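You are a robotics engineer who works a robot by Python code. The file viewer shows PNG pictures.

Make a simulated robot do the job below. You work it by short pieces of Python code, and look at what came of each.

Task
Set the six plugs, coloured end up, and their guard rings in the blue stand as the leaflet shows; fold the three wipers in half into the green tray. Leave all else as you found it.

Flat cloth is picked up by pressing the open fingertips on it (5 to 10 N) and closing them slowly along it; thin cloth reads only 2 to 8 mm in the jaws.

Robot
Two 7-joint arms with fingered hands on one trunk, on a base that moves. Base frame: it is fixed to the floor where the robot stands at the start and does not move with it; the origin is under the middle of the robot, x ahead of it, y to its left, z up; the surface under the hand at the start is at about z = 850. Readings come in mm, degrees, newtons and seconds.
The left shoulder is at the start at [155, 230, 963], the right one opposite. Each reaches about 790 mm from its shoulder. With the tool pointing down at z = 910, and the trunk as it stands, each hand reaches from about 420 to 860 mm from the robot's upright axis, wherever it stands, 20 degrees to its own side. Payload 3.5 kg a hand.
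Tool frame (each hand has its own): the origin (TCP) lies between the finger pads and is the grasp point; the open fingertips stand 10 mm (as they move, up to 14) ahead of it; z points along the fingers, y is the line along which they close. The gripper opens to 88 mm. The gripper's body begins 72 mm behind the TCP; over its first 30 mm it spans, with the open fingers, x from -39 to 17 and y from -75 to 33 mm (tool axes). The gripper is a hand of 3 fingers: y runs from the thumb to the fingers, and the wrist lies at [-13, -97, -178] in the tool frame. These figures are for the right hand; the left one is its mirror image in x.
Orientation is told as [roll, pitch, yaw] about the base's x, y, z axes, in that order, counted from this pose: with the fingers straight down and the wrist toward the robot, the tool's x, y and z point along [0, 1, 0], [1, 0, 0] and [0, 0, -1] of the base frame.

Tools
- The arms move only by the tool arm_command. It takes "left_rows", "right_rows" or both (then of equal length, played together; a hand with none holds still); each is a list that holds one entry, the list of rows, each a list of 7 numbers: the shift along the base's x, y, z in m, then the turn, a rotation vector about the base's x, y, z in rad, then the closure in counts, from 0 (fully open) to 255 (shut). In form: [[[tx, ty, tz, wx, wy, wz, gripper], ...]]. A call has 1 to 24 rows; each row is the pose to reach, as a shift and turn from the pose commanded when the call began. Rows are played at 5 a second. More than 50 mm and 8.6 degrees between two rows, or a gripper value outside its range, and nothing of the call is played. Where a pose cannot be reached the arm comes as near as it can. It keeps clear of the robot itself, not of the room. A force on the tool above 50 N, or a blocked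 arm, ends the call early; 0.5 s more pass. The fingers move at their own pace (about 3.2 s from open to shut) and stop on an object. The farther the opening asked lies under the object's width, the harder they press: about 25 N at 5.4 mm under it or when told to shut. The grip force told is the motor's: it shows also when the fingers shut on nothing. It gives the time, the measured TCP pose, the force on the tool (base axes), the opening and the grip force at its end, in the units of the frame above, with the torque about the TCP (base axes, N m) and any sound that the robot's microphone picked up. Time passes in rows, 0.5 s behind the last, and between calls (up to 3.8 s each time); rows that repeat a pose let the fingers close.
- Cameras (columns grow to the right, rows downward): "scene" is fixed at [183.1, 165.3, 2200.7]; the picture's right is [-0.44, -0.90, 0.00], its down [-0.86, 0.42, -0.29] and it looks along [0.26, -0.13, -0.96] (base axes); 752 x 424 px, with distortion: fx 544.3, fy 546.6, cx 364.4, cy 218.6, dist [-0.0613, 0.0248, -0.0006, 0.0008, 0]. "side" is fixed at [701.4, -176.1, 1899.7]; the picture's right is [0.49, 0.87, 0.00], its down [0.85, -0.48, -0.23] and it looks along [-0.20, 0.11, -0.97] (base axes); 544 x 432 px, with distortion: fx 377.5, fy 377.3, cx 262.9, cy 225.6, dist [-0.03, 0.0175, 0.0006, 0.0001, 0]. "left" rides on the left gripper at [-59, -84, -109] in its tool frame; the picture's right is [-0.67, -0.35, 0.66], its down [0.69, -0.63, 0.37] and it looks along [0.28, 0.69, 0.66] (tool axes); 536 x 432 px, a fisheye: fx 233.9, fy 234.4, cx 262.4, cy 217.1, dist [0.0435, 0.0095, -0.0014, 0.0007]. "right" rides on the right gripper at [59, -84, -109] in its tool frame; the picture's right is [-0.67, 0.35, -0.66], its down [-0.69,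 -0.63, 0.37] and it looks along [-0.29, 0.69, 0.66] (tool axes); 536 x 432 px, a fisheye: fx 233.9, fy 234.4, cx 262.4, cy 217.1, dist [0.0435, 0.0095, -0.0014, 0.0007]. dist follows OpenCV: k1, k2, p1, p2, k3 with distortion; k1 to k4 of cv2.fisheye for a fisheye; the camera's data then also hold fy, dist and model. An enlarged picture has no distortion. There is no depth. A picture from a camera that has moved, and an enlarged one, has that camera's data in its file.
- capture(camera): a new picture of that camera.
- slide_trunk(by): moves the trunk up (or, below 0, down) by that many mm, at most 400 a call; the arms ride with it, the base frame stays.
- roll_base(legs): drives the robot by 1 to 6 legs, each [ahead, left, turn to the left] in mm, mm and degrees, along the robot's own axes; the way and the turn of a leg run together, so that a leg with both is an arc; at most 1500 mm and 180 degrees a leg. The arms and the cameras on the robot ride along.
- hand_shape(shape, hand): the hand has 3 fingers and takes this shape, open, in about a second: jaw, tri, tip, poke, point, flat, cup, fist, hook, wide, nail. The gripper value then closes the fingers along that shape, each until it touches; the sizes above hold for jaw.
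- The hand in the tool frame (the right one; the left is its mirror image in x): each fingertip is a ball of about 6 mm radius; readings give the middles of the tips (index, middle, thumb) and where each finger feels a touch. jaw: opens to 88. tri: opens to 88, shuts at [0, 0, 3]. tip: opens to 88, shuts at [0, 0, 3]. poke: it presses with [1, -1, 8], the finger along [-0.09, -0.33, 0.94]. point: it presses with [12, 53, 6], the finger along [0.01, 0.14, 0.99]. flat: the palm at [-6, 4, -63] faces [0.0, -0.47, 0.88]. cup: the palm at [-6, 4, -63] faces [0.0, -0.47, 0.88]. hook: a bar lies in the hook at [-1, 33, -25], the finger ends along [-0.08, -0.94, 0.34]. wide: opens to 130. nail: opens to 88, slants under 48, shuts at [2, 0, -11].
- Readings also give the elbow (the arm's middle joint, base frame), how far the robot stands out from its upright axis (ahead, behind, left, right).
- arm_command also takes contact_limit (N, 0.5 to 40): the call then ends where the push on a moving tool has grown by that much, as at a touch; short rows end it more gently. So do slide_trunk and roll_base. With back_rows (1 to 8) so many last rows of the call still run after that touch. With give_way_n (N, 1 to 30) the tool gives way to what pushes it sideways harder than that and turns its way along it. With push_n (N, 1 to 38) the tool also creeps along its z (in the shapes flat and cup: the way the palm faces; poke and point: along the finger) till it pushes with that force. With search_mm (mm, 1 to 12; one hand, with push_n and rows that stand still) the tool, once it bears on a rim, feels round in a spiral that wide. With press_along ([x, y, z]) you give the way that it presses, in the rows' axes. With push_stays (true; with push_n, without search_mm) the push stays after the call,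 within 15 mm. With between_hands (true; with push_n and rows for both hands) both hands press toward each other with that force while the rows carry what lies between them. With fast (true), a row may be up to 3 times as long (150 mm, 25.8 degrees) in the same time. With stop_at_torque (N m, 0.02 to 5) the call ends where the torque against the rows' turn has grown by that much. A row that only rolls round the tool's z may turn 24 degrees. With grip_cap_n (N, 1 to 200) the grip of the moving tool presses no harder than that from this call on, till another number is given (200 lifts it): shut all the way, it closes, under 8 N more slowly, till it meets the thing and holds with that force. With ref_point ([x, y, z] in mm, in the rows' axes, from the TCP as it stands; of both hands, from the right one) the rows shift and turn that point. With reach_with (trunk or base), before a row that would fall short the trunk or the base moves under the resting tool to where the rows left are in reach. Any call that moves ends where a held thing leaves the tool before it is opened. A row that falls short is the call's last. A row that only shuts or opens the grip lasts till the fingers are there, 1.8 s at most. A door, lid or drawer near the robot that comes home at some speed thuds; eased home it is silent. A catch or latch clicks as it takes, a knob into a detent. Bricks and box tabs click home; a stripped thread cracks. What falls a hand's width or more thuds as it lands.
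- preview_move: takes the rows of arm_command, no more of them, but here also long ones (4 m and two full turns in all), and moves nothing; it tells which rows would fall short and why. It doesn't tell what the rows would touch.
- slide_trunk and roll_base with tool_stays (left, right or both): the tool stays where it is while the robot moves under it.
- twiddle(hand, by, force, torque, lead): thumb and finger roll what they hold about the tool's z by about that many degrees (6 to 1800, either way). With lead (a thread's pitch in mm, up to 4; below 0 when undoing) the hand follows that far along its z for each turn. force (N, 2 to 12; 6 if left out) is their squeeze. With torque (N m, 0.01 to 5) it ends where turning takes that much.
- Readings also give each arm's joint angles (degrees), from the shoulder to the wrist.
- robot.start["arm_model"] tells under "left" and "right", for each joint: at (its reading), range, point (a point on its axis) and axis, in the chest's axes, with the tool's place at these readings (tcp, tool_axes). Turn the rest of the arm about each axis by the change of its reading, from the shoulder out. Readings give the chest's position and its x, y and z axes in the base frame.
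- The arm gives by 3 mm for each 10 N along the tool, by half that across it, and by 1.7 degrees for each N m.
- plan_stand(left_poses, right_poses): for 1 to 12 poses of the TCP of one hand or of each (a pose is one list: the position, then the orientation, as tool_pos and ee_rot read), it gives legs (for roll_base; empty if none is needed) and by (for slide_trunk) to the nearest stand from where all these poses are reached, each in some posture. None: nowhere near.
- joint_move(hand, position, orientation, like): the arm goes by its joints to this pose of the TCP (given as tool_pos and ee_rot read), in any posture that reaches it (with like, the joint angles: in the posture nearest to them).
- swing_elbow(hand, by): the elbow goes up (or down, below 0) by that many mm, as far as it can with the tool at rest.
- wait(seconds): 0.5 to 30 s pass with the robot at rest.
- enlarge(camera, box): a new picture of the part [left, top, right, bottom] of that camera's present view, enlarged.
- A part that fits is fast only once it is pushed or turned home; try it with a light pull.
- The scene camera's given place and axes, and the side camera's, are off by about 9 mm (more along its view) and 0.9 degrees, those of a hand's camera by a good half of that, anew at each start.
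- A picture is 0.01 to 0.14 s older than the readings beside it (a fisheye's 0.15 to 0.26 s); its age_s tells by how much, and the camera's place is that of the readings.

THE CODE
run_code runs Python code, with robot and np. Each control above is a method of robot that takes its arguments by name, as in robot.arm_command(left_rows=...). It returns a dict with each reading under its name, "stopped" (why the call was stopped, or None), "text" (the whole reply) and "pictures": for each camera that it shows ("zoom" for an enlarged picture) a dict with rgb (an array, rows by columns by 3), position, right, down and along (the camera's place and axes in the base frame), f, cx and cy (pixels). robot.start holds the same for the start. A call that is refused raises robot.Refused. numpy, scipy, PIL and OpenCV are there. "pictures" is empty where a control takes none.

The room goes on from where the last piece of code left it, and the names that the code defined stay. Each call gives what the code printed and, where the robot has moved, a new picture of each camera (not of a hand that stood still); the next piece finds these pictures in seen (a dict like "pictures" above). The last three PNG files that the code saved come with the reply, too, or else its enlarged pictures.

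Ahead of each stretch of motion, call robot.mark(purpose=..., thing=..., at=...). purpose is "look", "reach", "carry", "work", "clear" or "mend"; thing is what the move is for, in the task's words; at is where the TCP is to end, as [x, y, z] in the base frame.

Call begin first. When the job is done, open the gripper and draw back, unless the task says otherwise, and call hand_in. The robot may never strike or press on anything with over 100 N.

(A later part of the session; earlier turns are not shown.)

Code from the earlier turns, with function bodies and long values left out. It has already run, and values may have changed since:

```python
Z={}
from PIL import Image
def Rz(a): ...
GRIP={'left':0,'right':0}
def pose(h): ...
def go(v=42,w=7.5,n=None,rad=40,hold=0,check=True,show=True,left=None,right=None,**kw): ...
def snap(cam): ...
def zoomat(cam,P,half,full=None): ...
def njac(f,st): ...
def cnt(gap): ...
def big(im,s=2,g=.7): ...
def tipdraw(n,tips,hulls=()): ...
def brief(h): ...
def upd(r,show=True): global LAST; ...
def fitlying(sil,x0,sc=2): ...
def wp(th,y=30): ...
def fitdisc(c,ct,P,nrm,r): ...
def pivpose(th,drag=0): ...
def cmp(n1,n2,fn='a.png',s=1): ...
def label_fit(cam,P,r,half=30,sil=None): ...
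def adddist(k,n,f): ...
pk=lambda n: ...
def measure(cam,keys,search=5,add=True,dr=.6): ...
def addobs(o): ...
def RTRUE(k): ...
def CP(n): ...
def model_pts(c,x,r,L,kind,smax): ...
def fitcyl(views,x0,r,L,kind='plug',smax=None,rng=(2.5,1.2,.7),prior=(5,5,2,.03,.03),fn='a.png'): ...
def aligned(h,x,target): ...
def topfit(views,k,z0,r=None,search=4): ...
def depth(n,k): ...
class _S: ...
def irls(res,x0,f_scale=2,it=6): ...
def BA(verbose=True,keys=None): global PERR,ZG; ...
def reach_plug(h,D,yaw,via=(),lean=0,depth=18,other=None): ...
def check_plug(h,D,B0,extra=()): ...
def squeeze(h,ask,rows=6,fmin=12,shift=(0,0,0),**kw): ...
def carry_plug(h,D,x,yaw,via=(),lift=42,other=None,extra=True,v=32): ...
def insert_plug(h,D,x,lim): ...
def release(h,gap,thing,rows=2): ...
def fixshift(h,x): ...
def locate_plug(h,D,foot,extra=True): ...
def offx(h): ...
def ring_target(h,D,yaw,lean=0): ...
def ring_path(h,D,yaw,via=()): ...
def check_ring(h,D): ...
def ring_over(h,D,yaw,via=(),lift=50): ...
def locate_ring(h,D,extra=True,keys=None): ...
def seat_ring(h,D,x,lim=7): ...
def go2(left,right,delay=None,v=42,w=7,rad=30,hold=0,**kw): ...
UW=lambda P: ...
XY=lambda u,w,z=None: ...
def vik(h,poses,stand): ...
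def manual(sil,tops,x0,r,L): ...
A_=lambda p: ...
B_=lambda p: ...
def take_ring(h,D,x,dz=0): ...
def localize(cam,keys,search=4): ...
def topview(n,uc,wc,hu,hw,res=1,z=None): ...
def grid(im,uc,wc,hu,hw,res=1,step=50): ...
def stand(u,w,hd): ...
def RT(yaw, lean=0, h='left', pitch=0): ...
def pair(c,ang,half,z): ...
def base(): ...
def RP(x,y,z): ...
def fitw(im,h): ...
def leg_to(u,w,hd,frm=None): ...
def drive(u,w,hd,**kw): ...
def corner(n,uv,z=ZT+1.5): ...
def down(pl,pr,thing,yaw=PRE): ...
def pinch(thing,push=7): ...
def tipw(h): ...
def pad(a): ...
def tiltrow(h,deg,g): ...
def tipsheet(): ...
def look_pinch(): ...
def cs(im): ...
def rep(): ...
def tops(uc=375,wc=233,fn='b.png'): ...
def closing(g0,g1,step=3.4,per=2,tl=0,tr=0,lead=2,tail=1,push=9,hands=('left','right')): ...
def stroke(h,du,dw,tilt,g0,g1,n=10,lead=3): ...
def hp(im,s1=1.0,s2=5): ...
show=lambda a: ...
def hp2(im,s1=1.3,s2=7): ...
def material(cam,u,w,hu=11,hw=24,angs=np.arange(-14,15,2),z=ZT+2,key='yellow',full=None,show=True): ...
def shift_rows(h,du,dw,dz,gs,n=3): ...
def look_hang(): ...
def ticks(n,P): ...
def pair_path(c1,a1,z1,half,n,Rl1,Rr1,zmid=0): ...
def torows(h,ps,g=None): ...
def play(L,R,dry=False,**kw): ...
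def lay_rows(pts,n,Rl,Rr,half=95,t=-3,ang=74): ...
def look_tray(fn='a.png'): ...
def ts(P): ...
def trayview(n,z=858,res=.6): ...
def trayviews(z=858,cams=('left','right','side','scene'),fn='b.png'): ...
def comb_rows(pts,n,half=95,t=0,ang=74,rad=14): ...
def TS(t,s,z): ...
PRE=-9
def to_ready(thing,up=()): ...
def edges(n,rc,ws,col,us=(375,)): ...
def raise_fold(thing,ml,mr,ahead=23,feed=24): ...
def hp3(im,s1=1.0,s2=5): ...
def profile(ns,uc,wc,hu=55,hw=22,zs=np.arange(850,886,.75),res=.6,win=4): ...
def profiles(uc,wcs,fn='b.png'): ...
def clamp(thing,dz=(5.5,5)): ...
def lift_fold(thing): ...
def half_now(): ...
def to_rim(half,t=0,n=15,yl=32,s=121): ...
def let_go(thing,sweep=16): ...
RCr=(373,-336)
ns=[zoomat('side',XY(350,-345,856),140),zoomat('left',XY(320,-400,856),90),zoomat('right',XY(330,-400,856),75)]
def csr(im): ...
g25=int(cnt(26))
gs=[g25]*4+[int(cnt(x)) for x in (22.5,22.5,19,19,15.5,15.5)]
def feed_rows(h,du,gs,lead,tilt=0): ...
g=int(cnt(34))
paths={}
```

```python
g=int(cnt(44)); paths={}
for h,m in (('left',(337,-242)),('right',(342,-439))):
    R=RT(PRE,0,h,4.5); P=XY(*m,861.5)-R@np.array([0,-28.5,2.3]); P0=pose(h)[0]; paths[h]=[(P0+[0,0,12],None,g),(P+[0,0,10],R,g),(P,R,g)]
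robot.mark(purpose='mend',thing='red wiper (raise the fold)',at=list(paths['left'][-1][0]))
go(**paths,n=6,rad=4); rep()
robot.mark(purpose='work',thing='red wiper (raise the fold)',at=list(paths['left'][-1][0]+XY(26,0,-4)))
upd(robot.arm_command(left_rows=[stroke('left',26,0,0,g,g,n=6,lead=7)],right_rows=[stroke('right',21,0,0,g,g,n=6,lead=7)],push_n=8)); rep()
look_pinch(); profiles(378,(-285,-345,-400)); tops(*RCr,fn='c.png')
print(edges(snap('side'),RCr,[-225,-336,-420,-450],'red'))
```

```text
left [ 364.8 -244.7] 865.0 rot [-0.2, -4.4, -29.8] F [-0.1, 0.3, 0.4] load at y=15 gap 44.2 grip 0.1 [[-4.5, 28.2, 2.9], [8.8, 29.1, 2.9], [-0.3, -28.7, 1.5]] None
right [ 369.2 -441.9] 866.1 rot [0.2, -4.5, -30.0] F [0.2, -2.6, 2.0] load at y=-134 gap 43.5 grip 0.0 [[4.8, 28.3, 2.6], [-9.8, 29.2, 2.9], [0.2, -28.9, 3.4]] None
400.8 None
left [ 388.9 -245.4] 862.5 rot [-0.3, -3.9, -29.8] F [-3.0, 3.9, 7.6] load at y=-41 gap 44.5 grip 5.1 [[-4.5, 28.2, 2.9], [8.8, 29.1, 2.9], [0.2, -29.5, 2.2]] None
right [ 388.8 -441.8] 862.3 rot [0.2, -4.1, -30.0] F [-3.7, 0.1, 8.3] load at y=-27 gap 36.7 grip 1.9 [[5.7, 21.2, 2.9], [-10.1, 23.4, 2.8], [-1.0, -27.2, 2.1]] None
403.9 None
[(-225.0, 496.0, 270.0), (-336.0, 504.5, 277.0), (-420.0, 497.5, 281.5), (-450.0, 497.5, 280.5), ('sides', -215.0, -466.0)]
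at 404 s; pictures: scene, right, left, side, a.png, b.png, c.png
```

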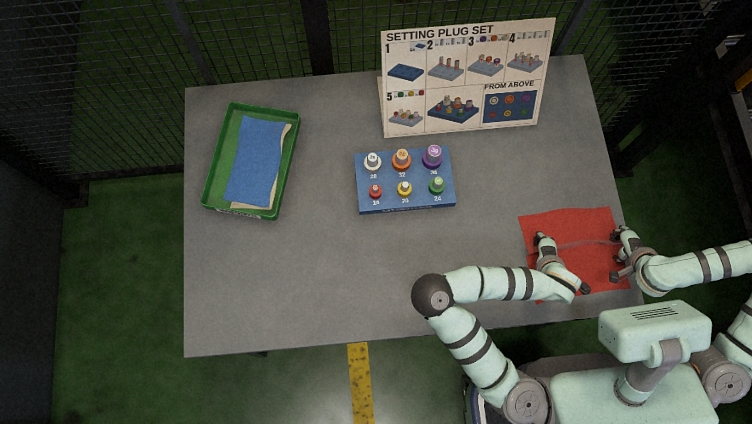

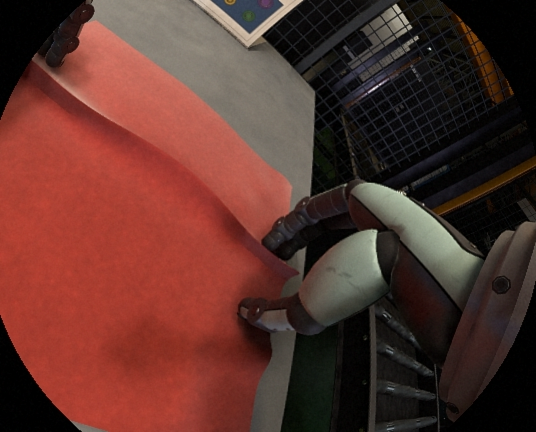

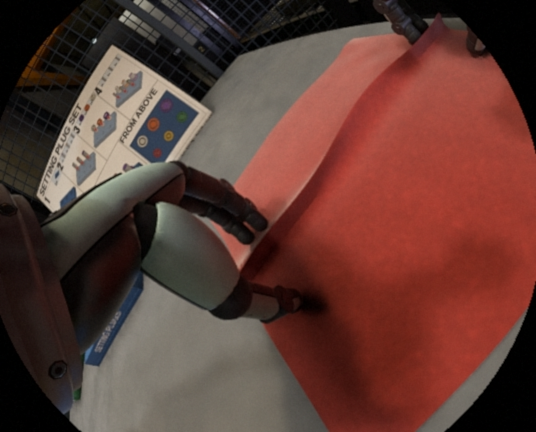

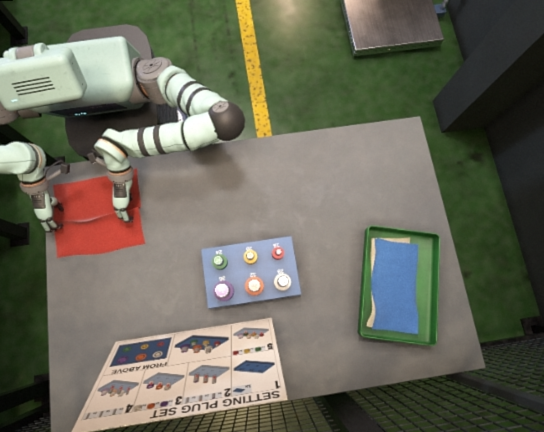

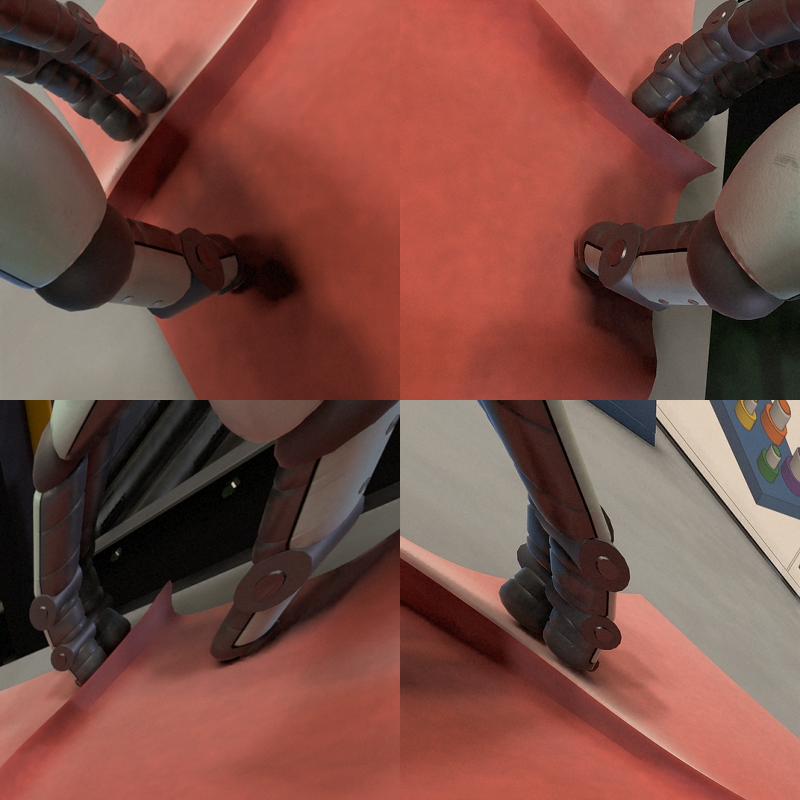

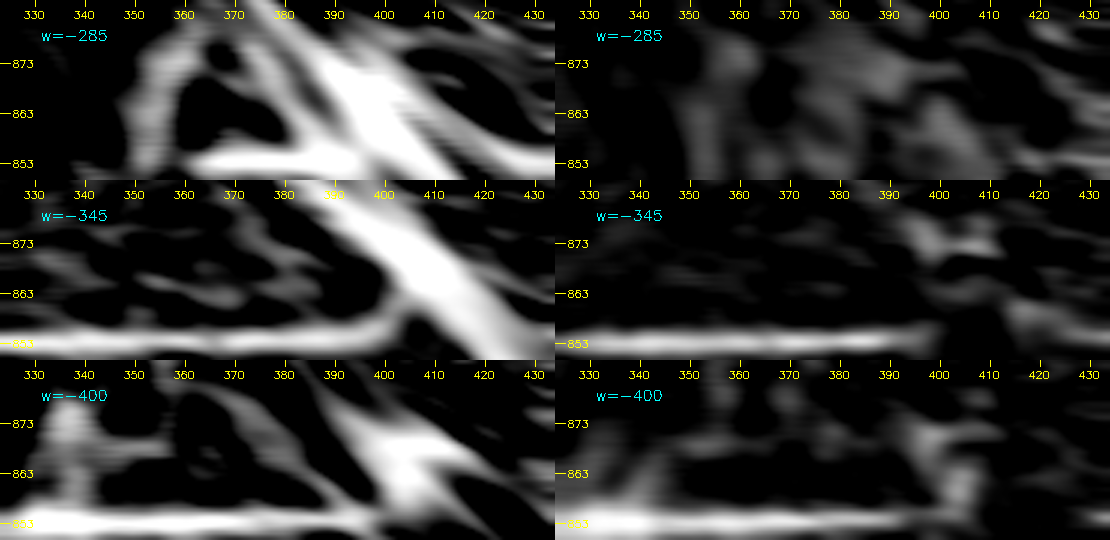

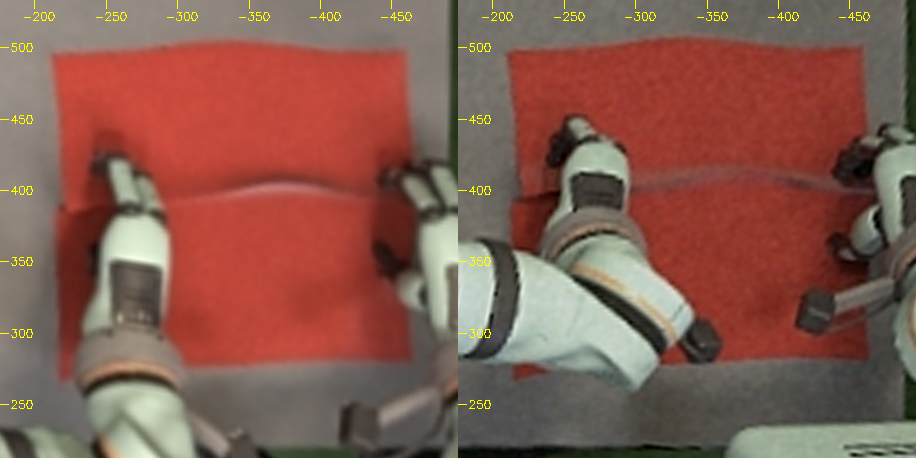

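```python
robot.mark(purpose='work',thing='red wiper (bring the fold to the middle)',at=list(pose('left')[0]))
g52=int(cnt(52))
upd(robot.arm_command(left_rows=[stroke('left',-3,0,0,g52,g52,n=3,lead=0)],right_rows=[stroke('right',-7,0,0,g52,g52,n=3,lead=0)],push_n=8)); GRIP['left']=GRIP['right']=g52; rep()
look_pinch(); profiles(398,(-280,-345,-408)); tops(*RCr,fn='c.png')
print(edges(snap('side'),RCr,[-225,-336,-420,-450],'red'))
```

```text
left [ 388.8 -245.6] 862.5 rot [-0.2, -4.1, -29.8] F [3.9, 0.4, 8.1] load at y=-33 gap 49.1 grip 0.1 [[-5.0, 32.1, 3.0], [9.2, 32.7, 3.1], [0.4, -29.5, 1.6]] None
right [ 385.1 -442.5] 862.6 rot [0.3, -4.3, -30.0] F [6.7, -5.5, 8.2] load at y=-56 gap 48.5 grip 0.0 [[5.4, 31.6, 3.0], [-10.8, 32.4, 3.0], [0.2, -27.9, 2.4]] None
405.1 None
[(-225.0, 495.5, 269.5), (-336.0, 504.5, 277.0), (-420.0, 497.5, 281.5), (-450.0, 497.5, 280.5), ('sides', -215.0, -466.0)]
at 406 s; pictures: scene, right, left, side, a.png, b.png, c.png
```

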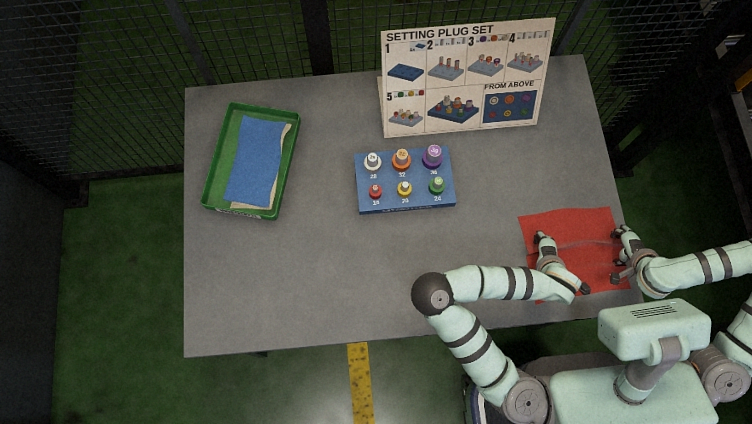

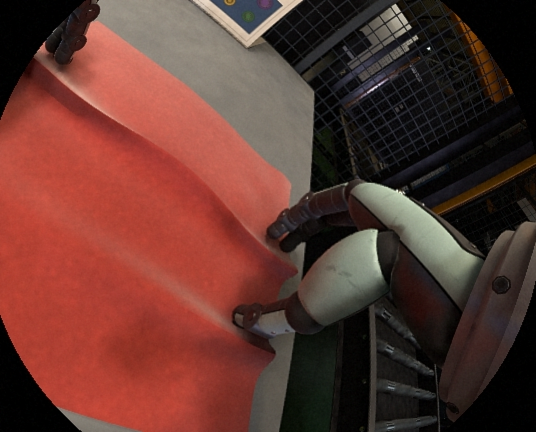

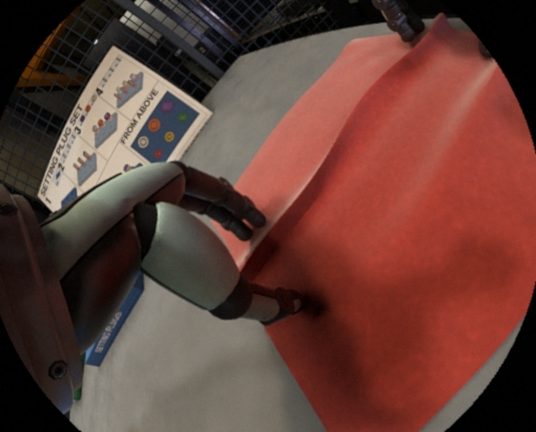

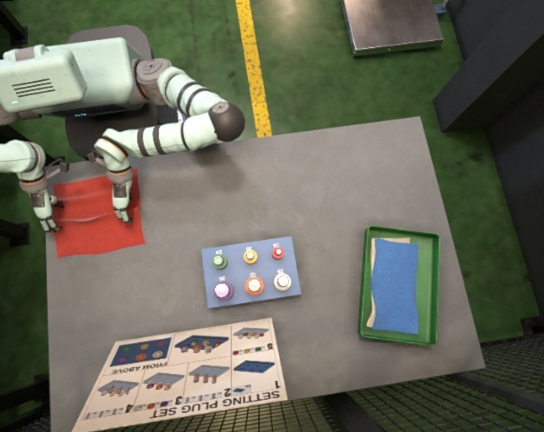

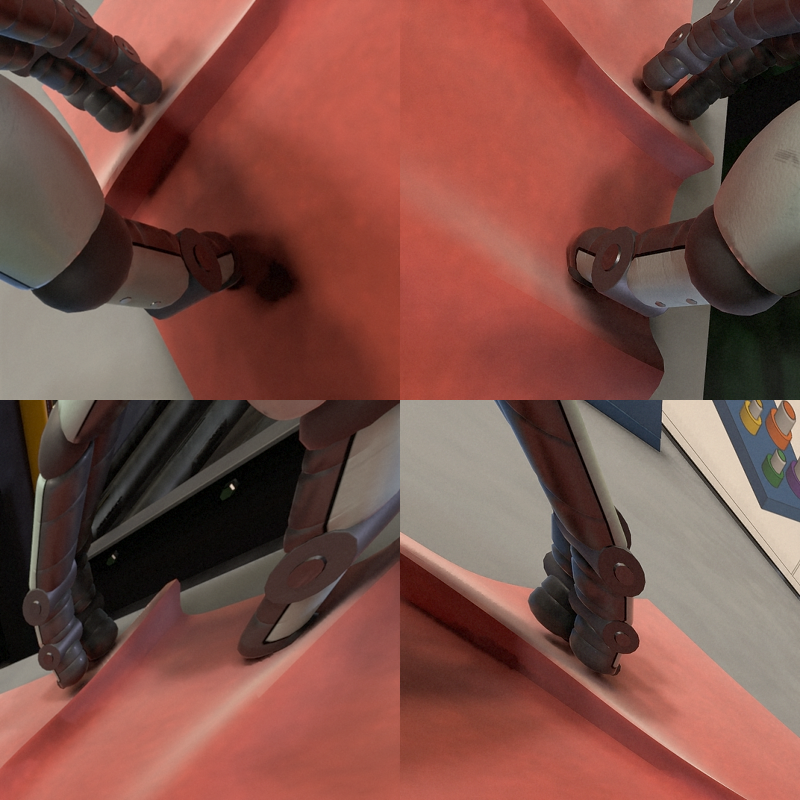

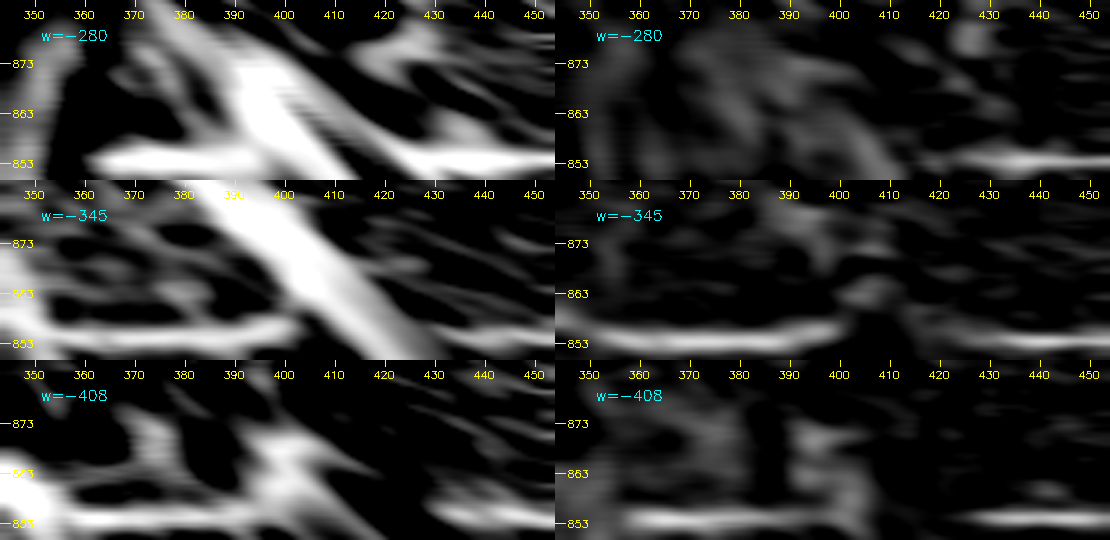

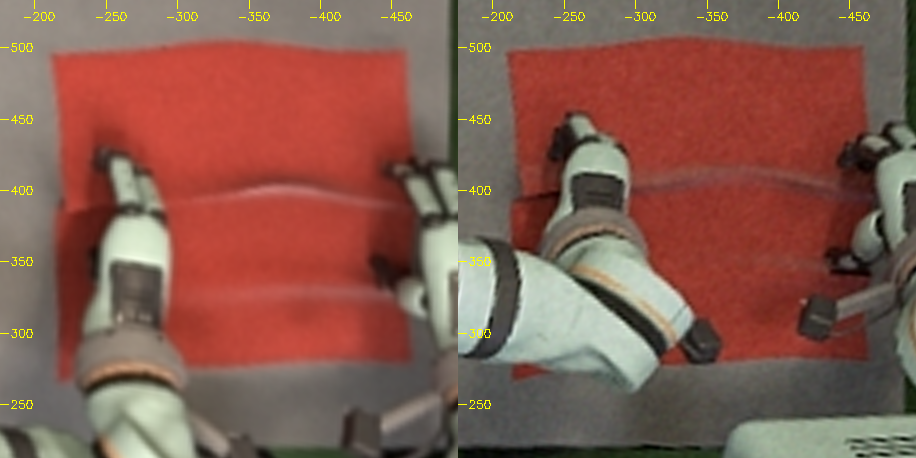

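```python
g64=int(cnt(64))
upd(robot.arm_command(left_rows=[stroke('left',-6,0,0,g64,g64,n=4,lead=0)],right_rows=[stroke('right',-6,0,0,g64,g64,n=4,lead=0)],push_n=7)); GRIP['left']=GRIP['right']=g64; rep()
look_pinch(); profiles(398,(-280,-345,-408)); tops(*RCr,fn='c.png')
print(edges(snap('side'),RCr,[-225,-336,-420,-450],'red'))
```

```text
left [ 380.2 -244.8] 861.5 rot [-0.3, -4.0, -29.8] F [-2.2, 3.2, 7.4] load at y=-50 gap 65.8 grip 0.0 [[-5.0, 38.0, 2.8], [9.9, 38.1, 3.0], [-0.4, -46.2, 1.0]] None
right [ 376.2 -442. ] 861.2 rot [0.2, -4.1, -30.0] F [0.3, -3.1, 5.3] load at y=-97 gap 64.8 grip 0.0 [[4.4, 37.8, 3.3], [-9.8, 39.1, 3.2], [0.6, -44.2, 1.4]] None
407.2 None
[(-225.0, 496.0, 259.0), (-336.0, 504.5, 275.0), (-420.0, 497.0, 281.5), (-450.0, 497.0, 280.0), ('sides', -214.5, -465.5)]
at 407 s; pictures: scene, right, left, side, a.png, b.png, c.png
```

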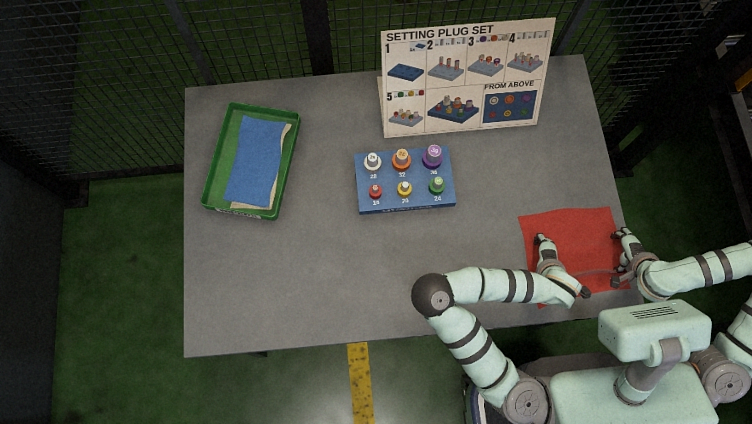

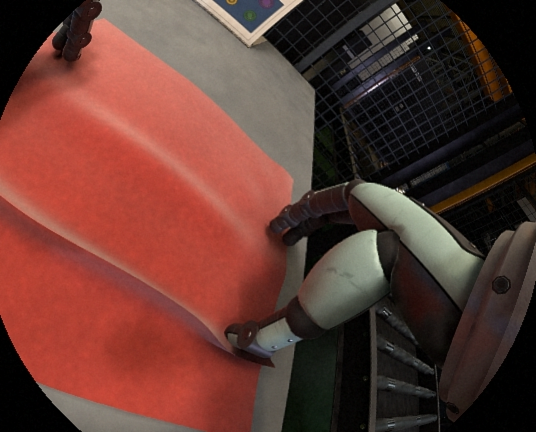

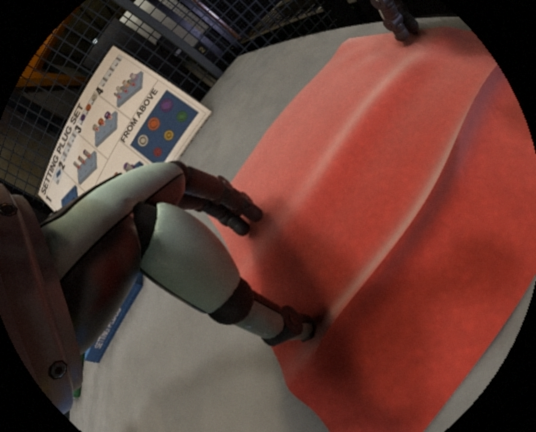

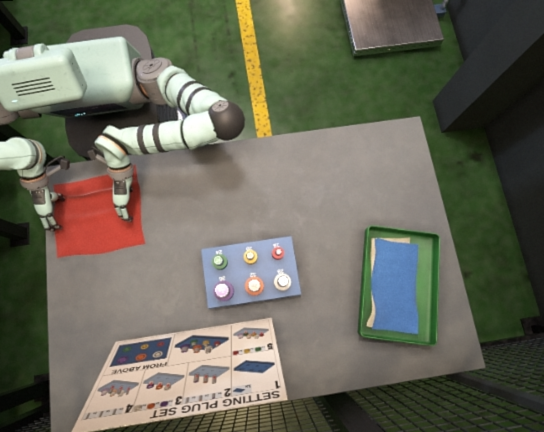

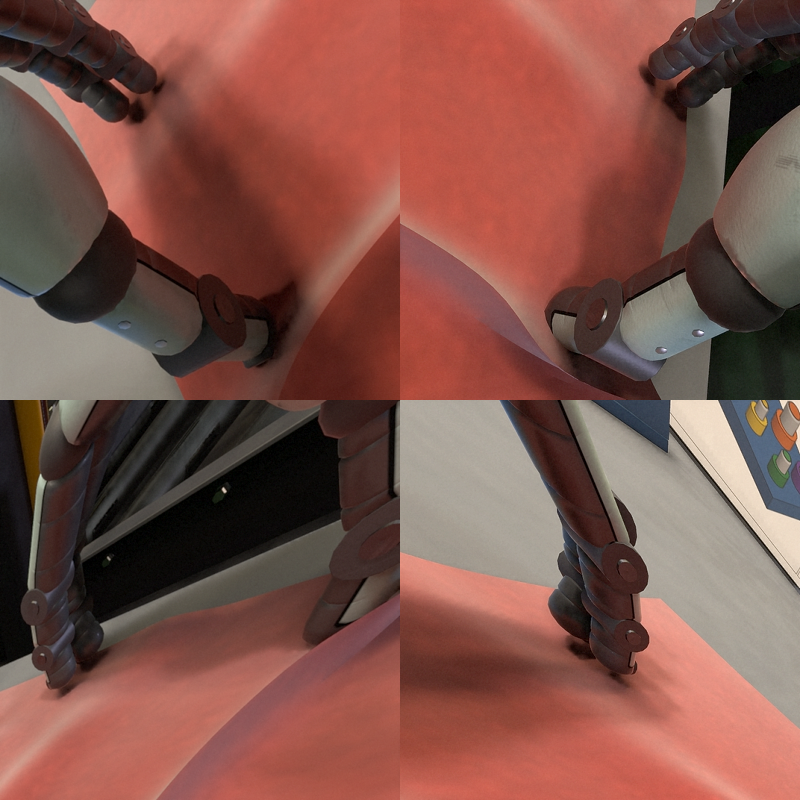

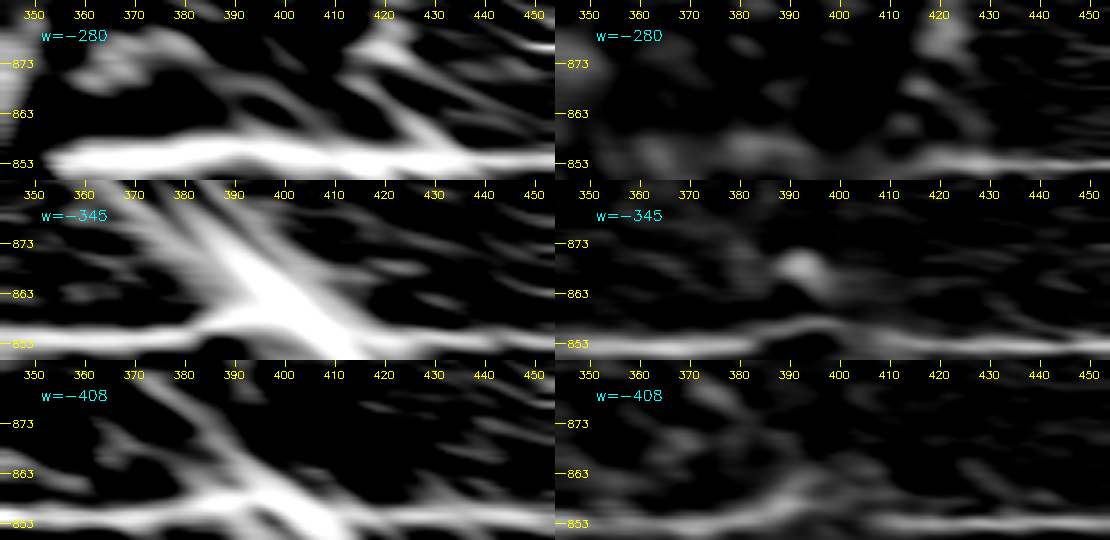

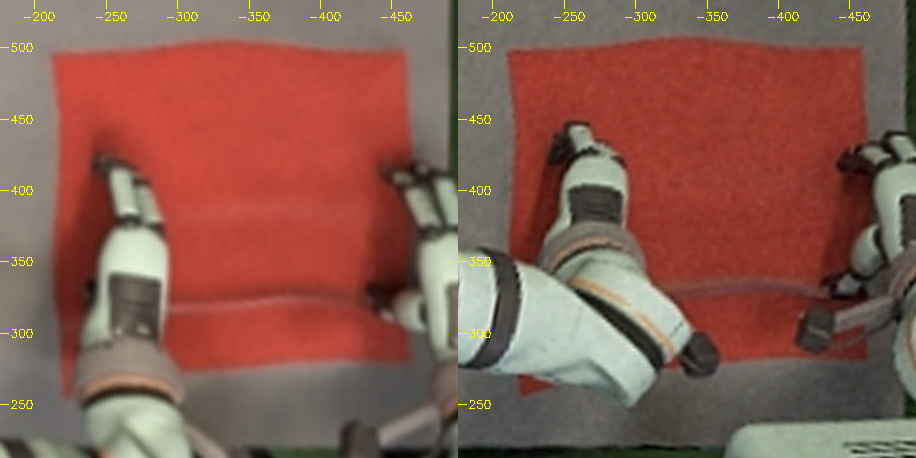

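```python
g=int(cnt(30)); paths={}
for h,m in (('left',(350,-243)),('right',(351,-439))):
    R=RT(PRE,0,h,6.5); P=XY(*m,861.5)-R@np.array([0,-21.5,2.3]); P0=pose(h)[0]; paths[h]=[(P0+[0,0,14],None,g),(P+[0,0,10],R,g),(P,R,g)]
robot.mark(purpose='mend',thing='red wiper (raise the fold)',at=list(paths['left'][-1][0]))
go(**paths,n=7,rad=4); rep()
robot.mark(purpose='work',thing='red wiper (raise the fold)',at=list(paths['left'][-1][0]+XY(19,0,-4)))
upd(robot.arm_command(left_rows=[stroke('left',19,0,0,g,g,n=5,lead=7)],right_rows=[stroke('right',19,0,0,g,g,n=5,lead=7)],push_n=8)); rep()
look_pinch(); profiles(388,(-280,-345,-408)); tops(*RCr,fn='c.png')
print(edges(snap('side'),RCr,[-225,-336,-420,-450],'red'))
```

```text
left [ 372.5 -246.8] 864.2 rot [0.3, -6.8, -30.2] F [-1.2, 0.9, -0.1] load at y=315 gap 31.5 grip 0.0 [[-4.0, 20.3, 2.5], [9.6, 21.1, 2.8], [-0.7, -22.7, 3.0]] None
right [ 373.2 -442.1] 864.2 rot [-0.1, -6.9, -30.1] F [-1.7, 0.5, 2.1] load at y=-4 gap 32.1 grip 0.1 [[5.6, 19.9, 3.0], [-9.0, 21.8, 4.6], [0.4, -23.6, 2.2]] None
409.1 None
left [ 392.  -246.4] 862.2 rot [0.3, -7.0, -30.3] F [1.0, 1.6, 1.9] load at y=-19 gap 32.6 grip 0.0 [[-5.2, 22.0, 3.3], [8.8, 21.8, 3.0], [1.3, -19.3, 1.4]] None
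right [ 392.6 -442.7] 862.7 rot [-0.1, -6.5, -30.1] F [-0.3, 1.4, 0.5] load at y=69 gap 31.3 grip 0.1 [[5.0, 22.0, 3.2], [-9.2, 21.2, 2.5], [-1.0, -19.8, 1.9]] None
412.1 None
[(-225.0, 496.0, 258.5), (-336.0, 504.5, 274.5), (-420.0, 497.0, 281.5), (-450.0, 497.0, 280.0), ('sides', -214.0, -465.0)]
at 412 s; pictures: scene, right, left, side, a.png, b.png, c.png
```

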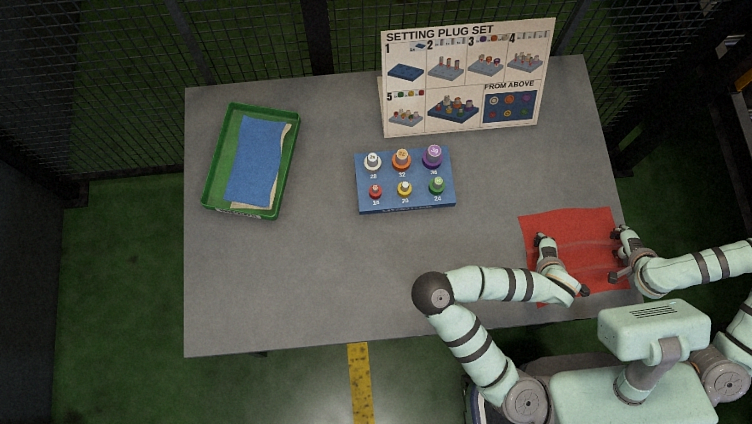

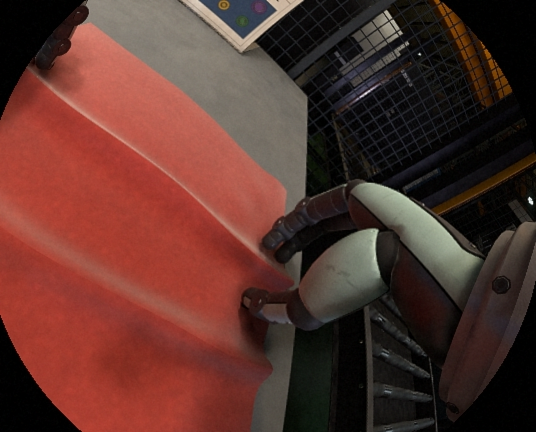

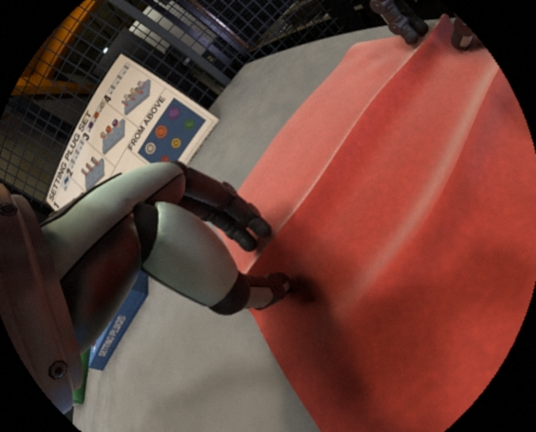

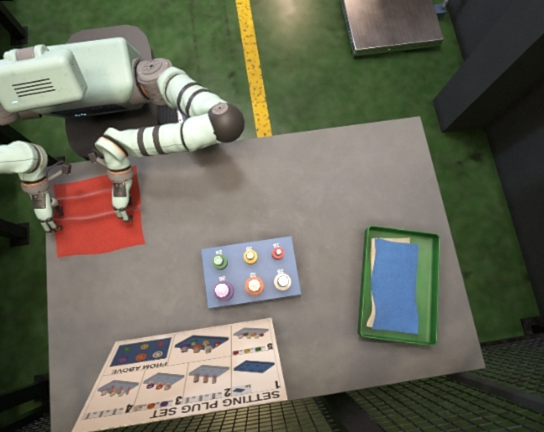

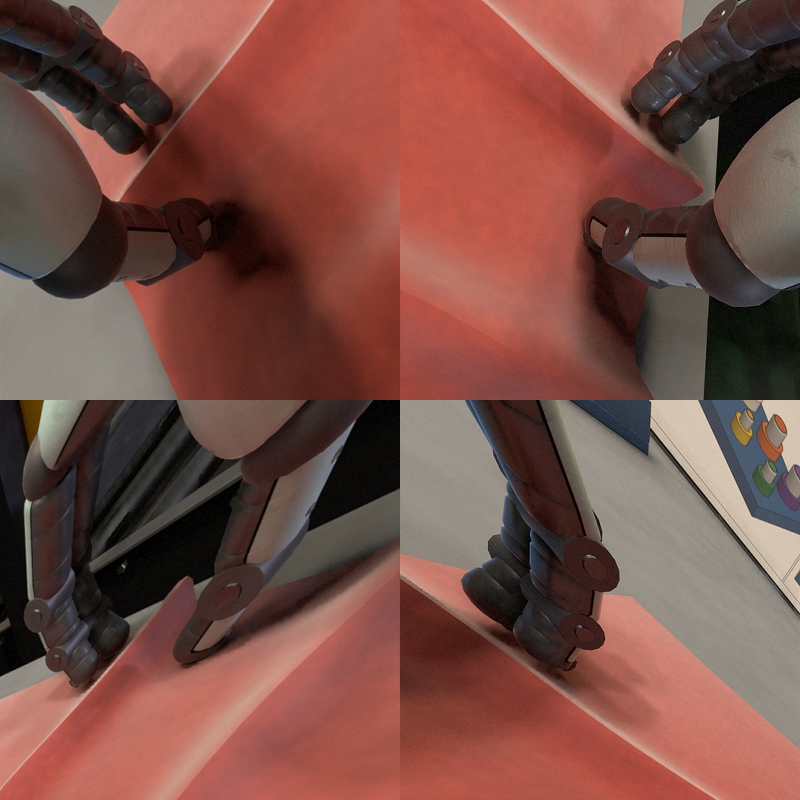

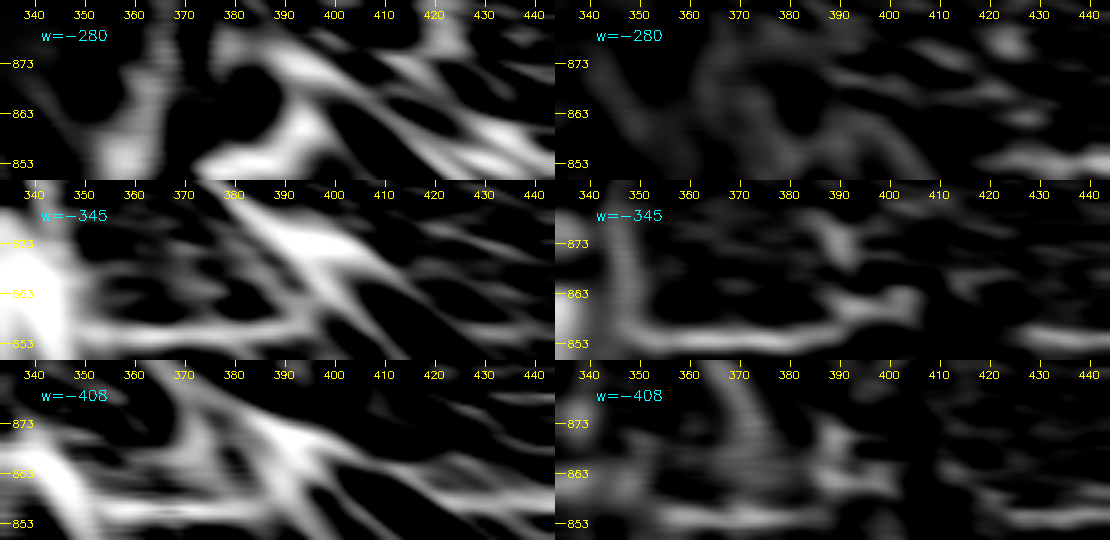

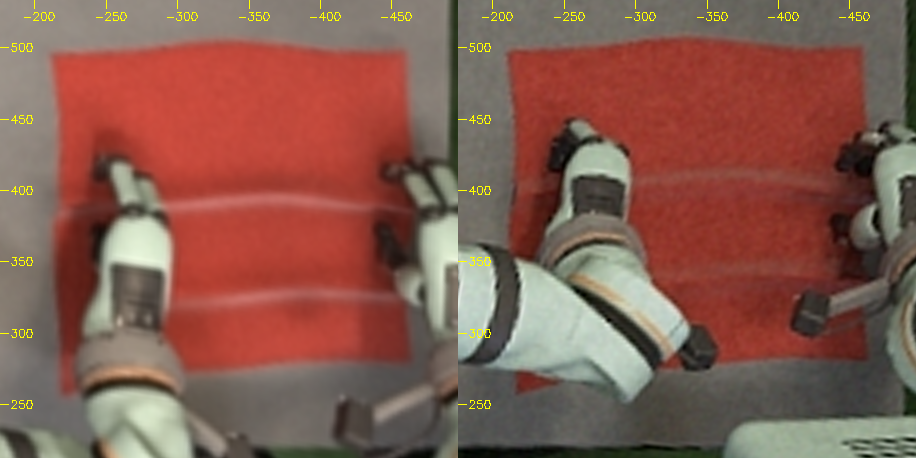

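```python
g28=cnt(27); paths={}
for h,m in (('left',(381,-246)),('right',(381,-442.5))):
    R1=RT(PRE,0,h,1.3); P0=pose(h)[0]; paths[h]=[(P0+[0,0,20],None,g28),(XY(*m,882),R1,g28),(XY(*m,864.5),R1,g28)]
robot.mark(purpose='work',thing='red wiper (bring the fold to the middle)',at=list(paths['left'][-1][0]))
go(**paths,n=7,rad=5); rep()
rows=[[0,0,0,0,0,0,int(g28)]]*6
upd(robot.arm_command(left_rows=[rows],right_rows=[rows],push_n=8,grip_cap_n=8)); rep()
look_pinch(); profiles(388,(-280,-345,-408)); tops(*RCr,fn='c.png')
```

```text
left [ 380.8 -246.3] 864.0 rot [-0.2, -1.4, -29.7] F [0.3, 2.0, 0.4] load at y=49 gap 29.1 grip 0.1 [[-5.0, 19.9, 2.2], [9.0, 19.8, 3.2], [0.0, -21.6, 4.0]] None
right [ 381.3 -442. ] 865.7 rot [0.0, -1.9, -30.0] F [0.9, -1.9, 6.8] load at y=-37 gap 29.1 grip 0.1 [[5.3, 20.0, 3.5], [-9.0, 20.4, 3.2], [-0.7, -21.3, 3.1]] None
414.2 None
left [ 380.2 -246.2] 860.9 rot [-0.2, -1.1, -29.7] F [-0.5, 1.1, 9.6] load at y=-18 gap 29.9 grip 0.1 [[-5.0, 19.9, 2.2], [9.0, 19.8, 3.2], [0.0, -21.0, 2.1]] None
right [ 380.4 -442.4] 861.0 rot [0.1, -1.8, -30.0] F [1.7, -1.1, 9.7] load at y=-26 gap 29.6 grip 0.0 [[5.3, 20.0, 3.5], [-8.9, 22.2, 2.5], [-0.3, -20.5, 1.9]] None
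415.6 None
at 416 s; pictures: scene, right, left, side, a.png, b.png, c.png
```

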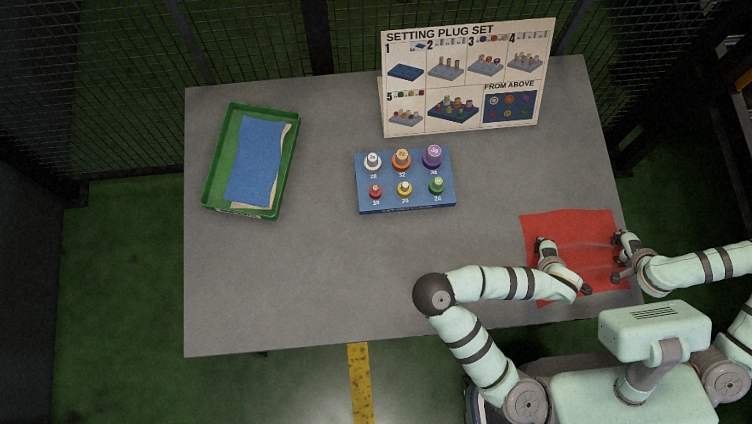

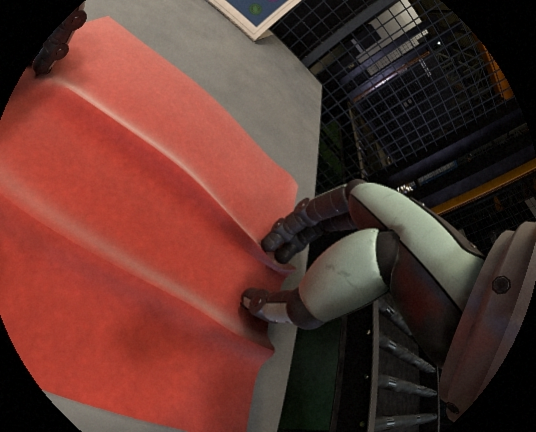

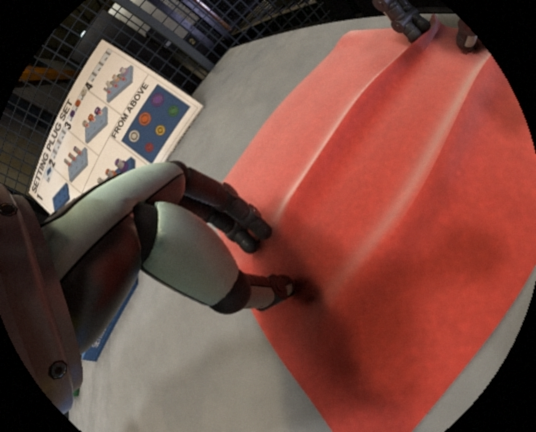

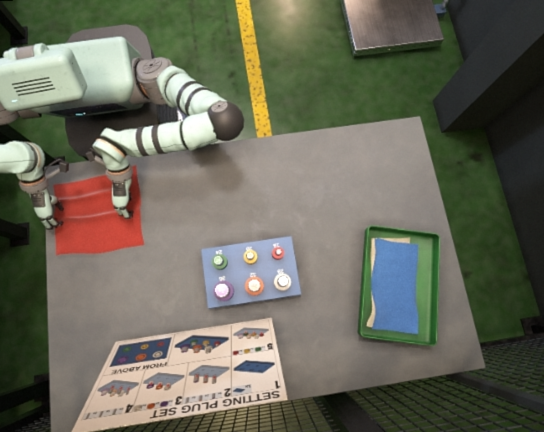

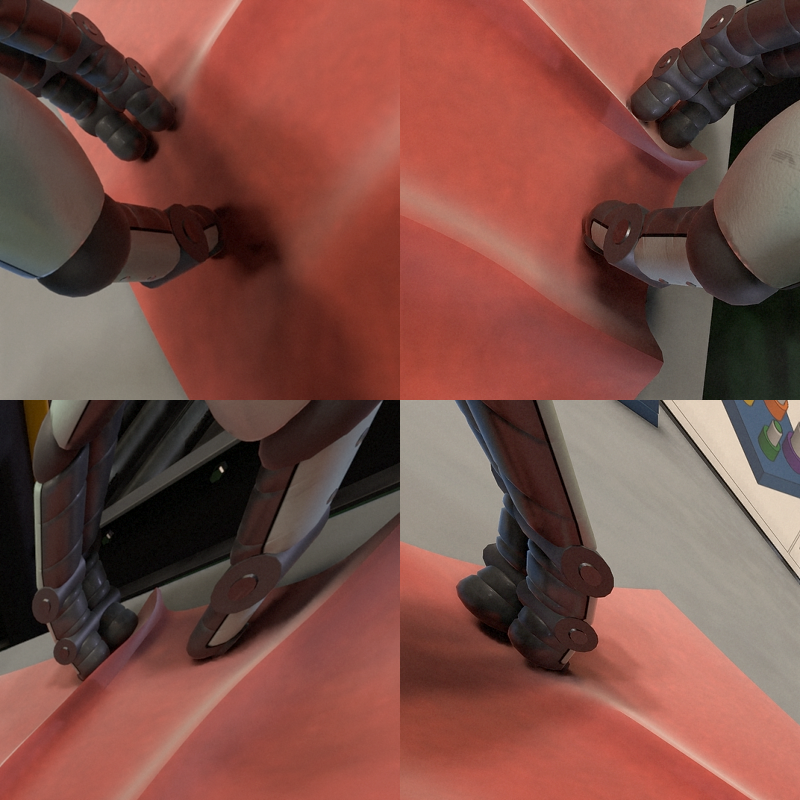

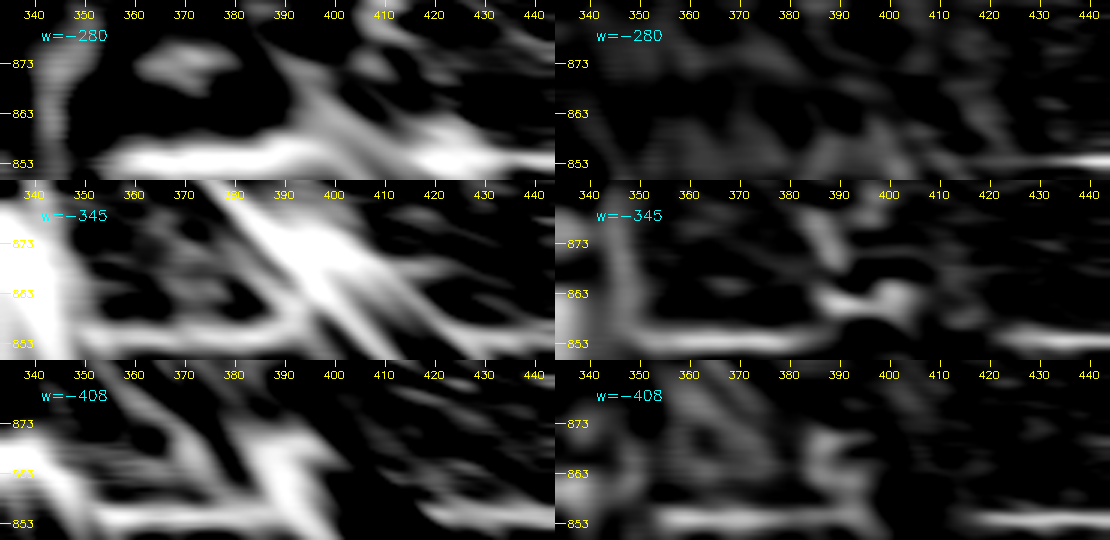

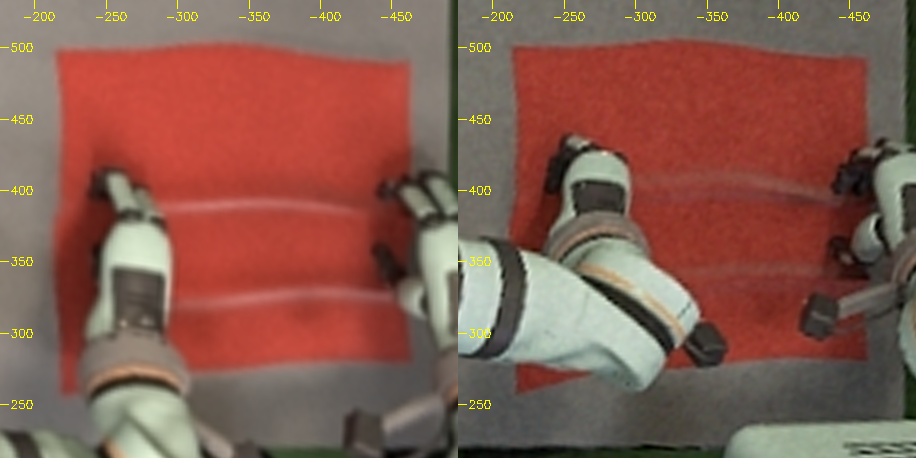

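```python
gs=[int(g28)]+[int(cnt(x)) for x in (24,20.5,17)]
upd(robot.arm_command(left_rows=[[[0,0,0,0,0,0,x] for x in gs]],push_n=9,grip_cap_n=8)); GRIP['left']=gs[-1]; rep()
look_pinch(); profiles(388,(-280,-345,-408)); tops(*RCr,fn='c.png')
```

```text
left [ 381.  -246.6] 859.3 rot [-0.1, -1.4, -29.7] F [0.8, -0.2, 4.3] load at y=70 gap 17.9 grip 6.2 [[-5.1, 11.0, 1.8], [9.1, 13.0, 2.2], [-0.9, -7.6, -0.2]] None
right [ 380.9 -442.1] 861.1 rot [0.1, -1.4, -30.1] F [0.5, -0.7, 9.7] load at y=-37 gap 27.7 grip 0.0 [[5.3, 20.0, 3.5], [-10.3, 19.6, 2.4], [0.1, -20.6, 2.6]] None
417.1 None
at 417 s; pictures: scene, left, side, a.png, b.png, c.png
```

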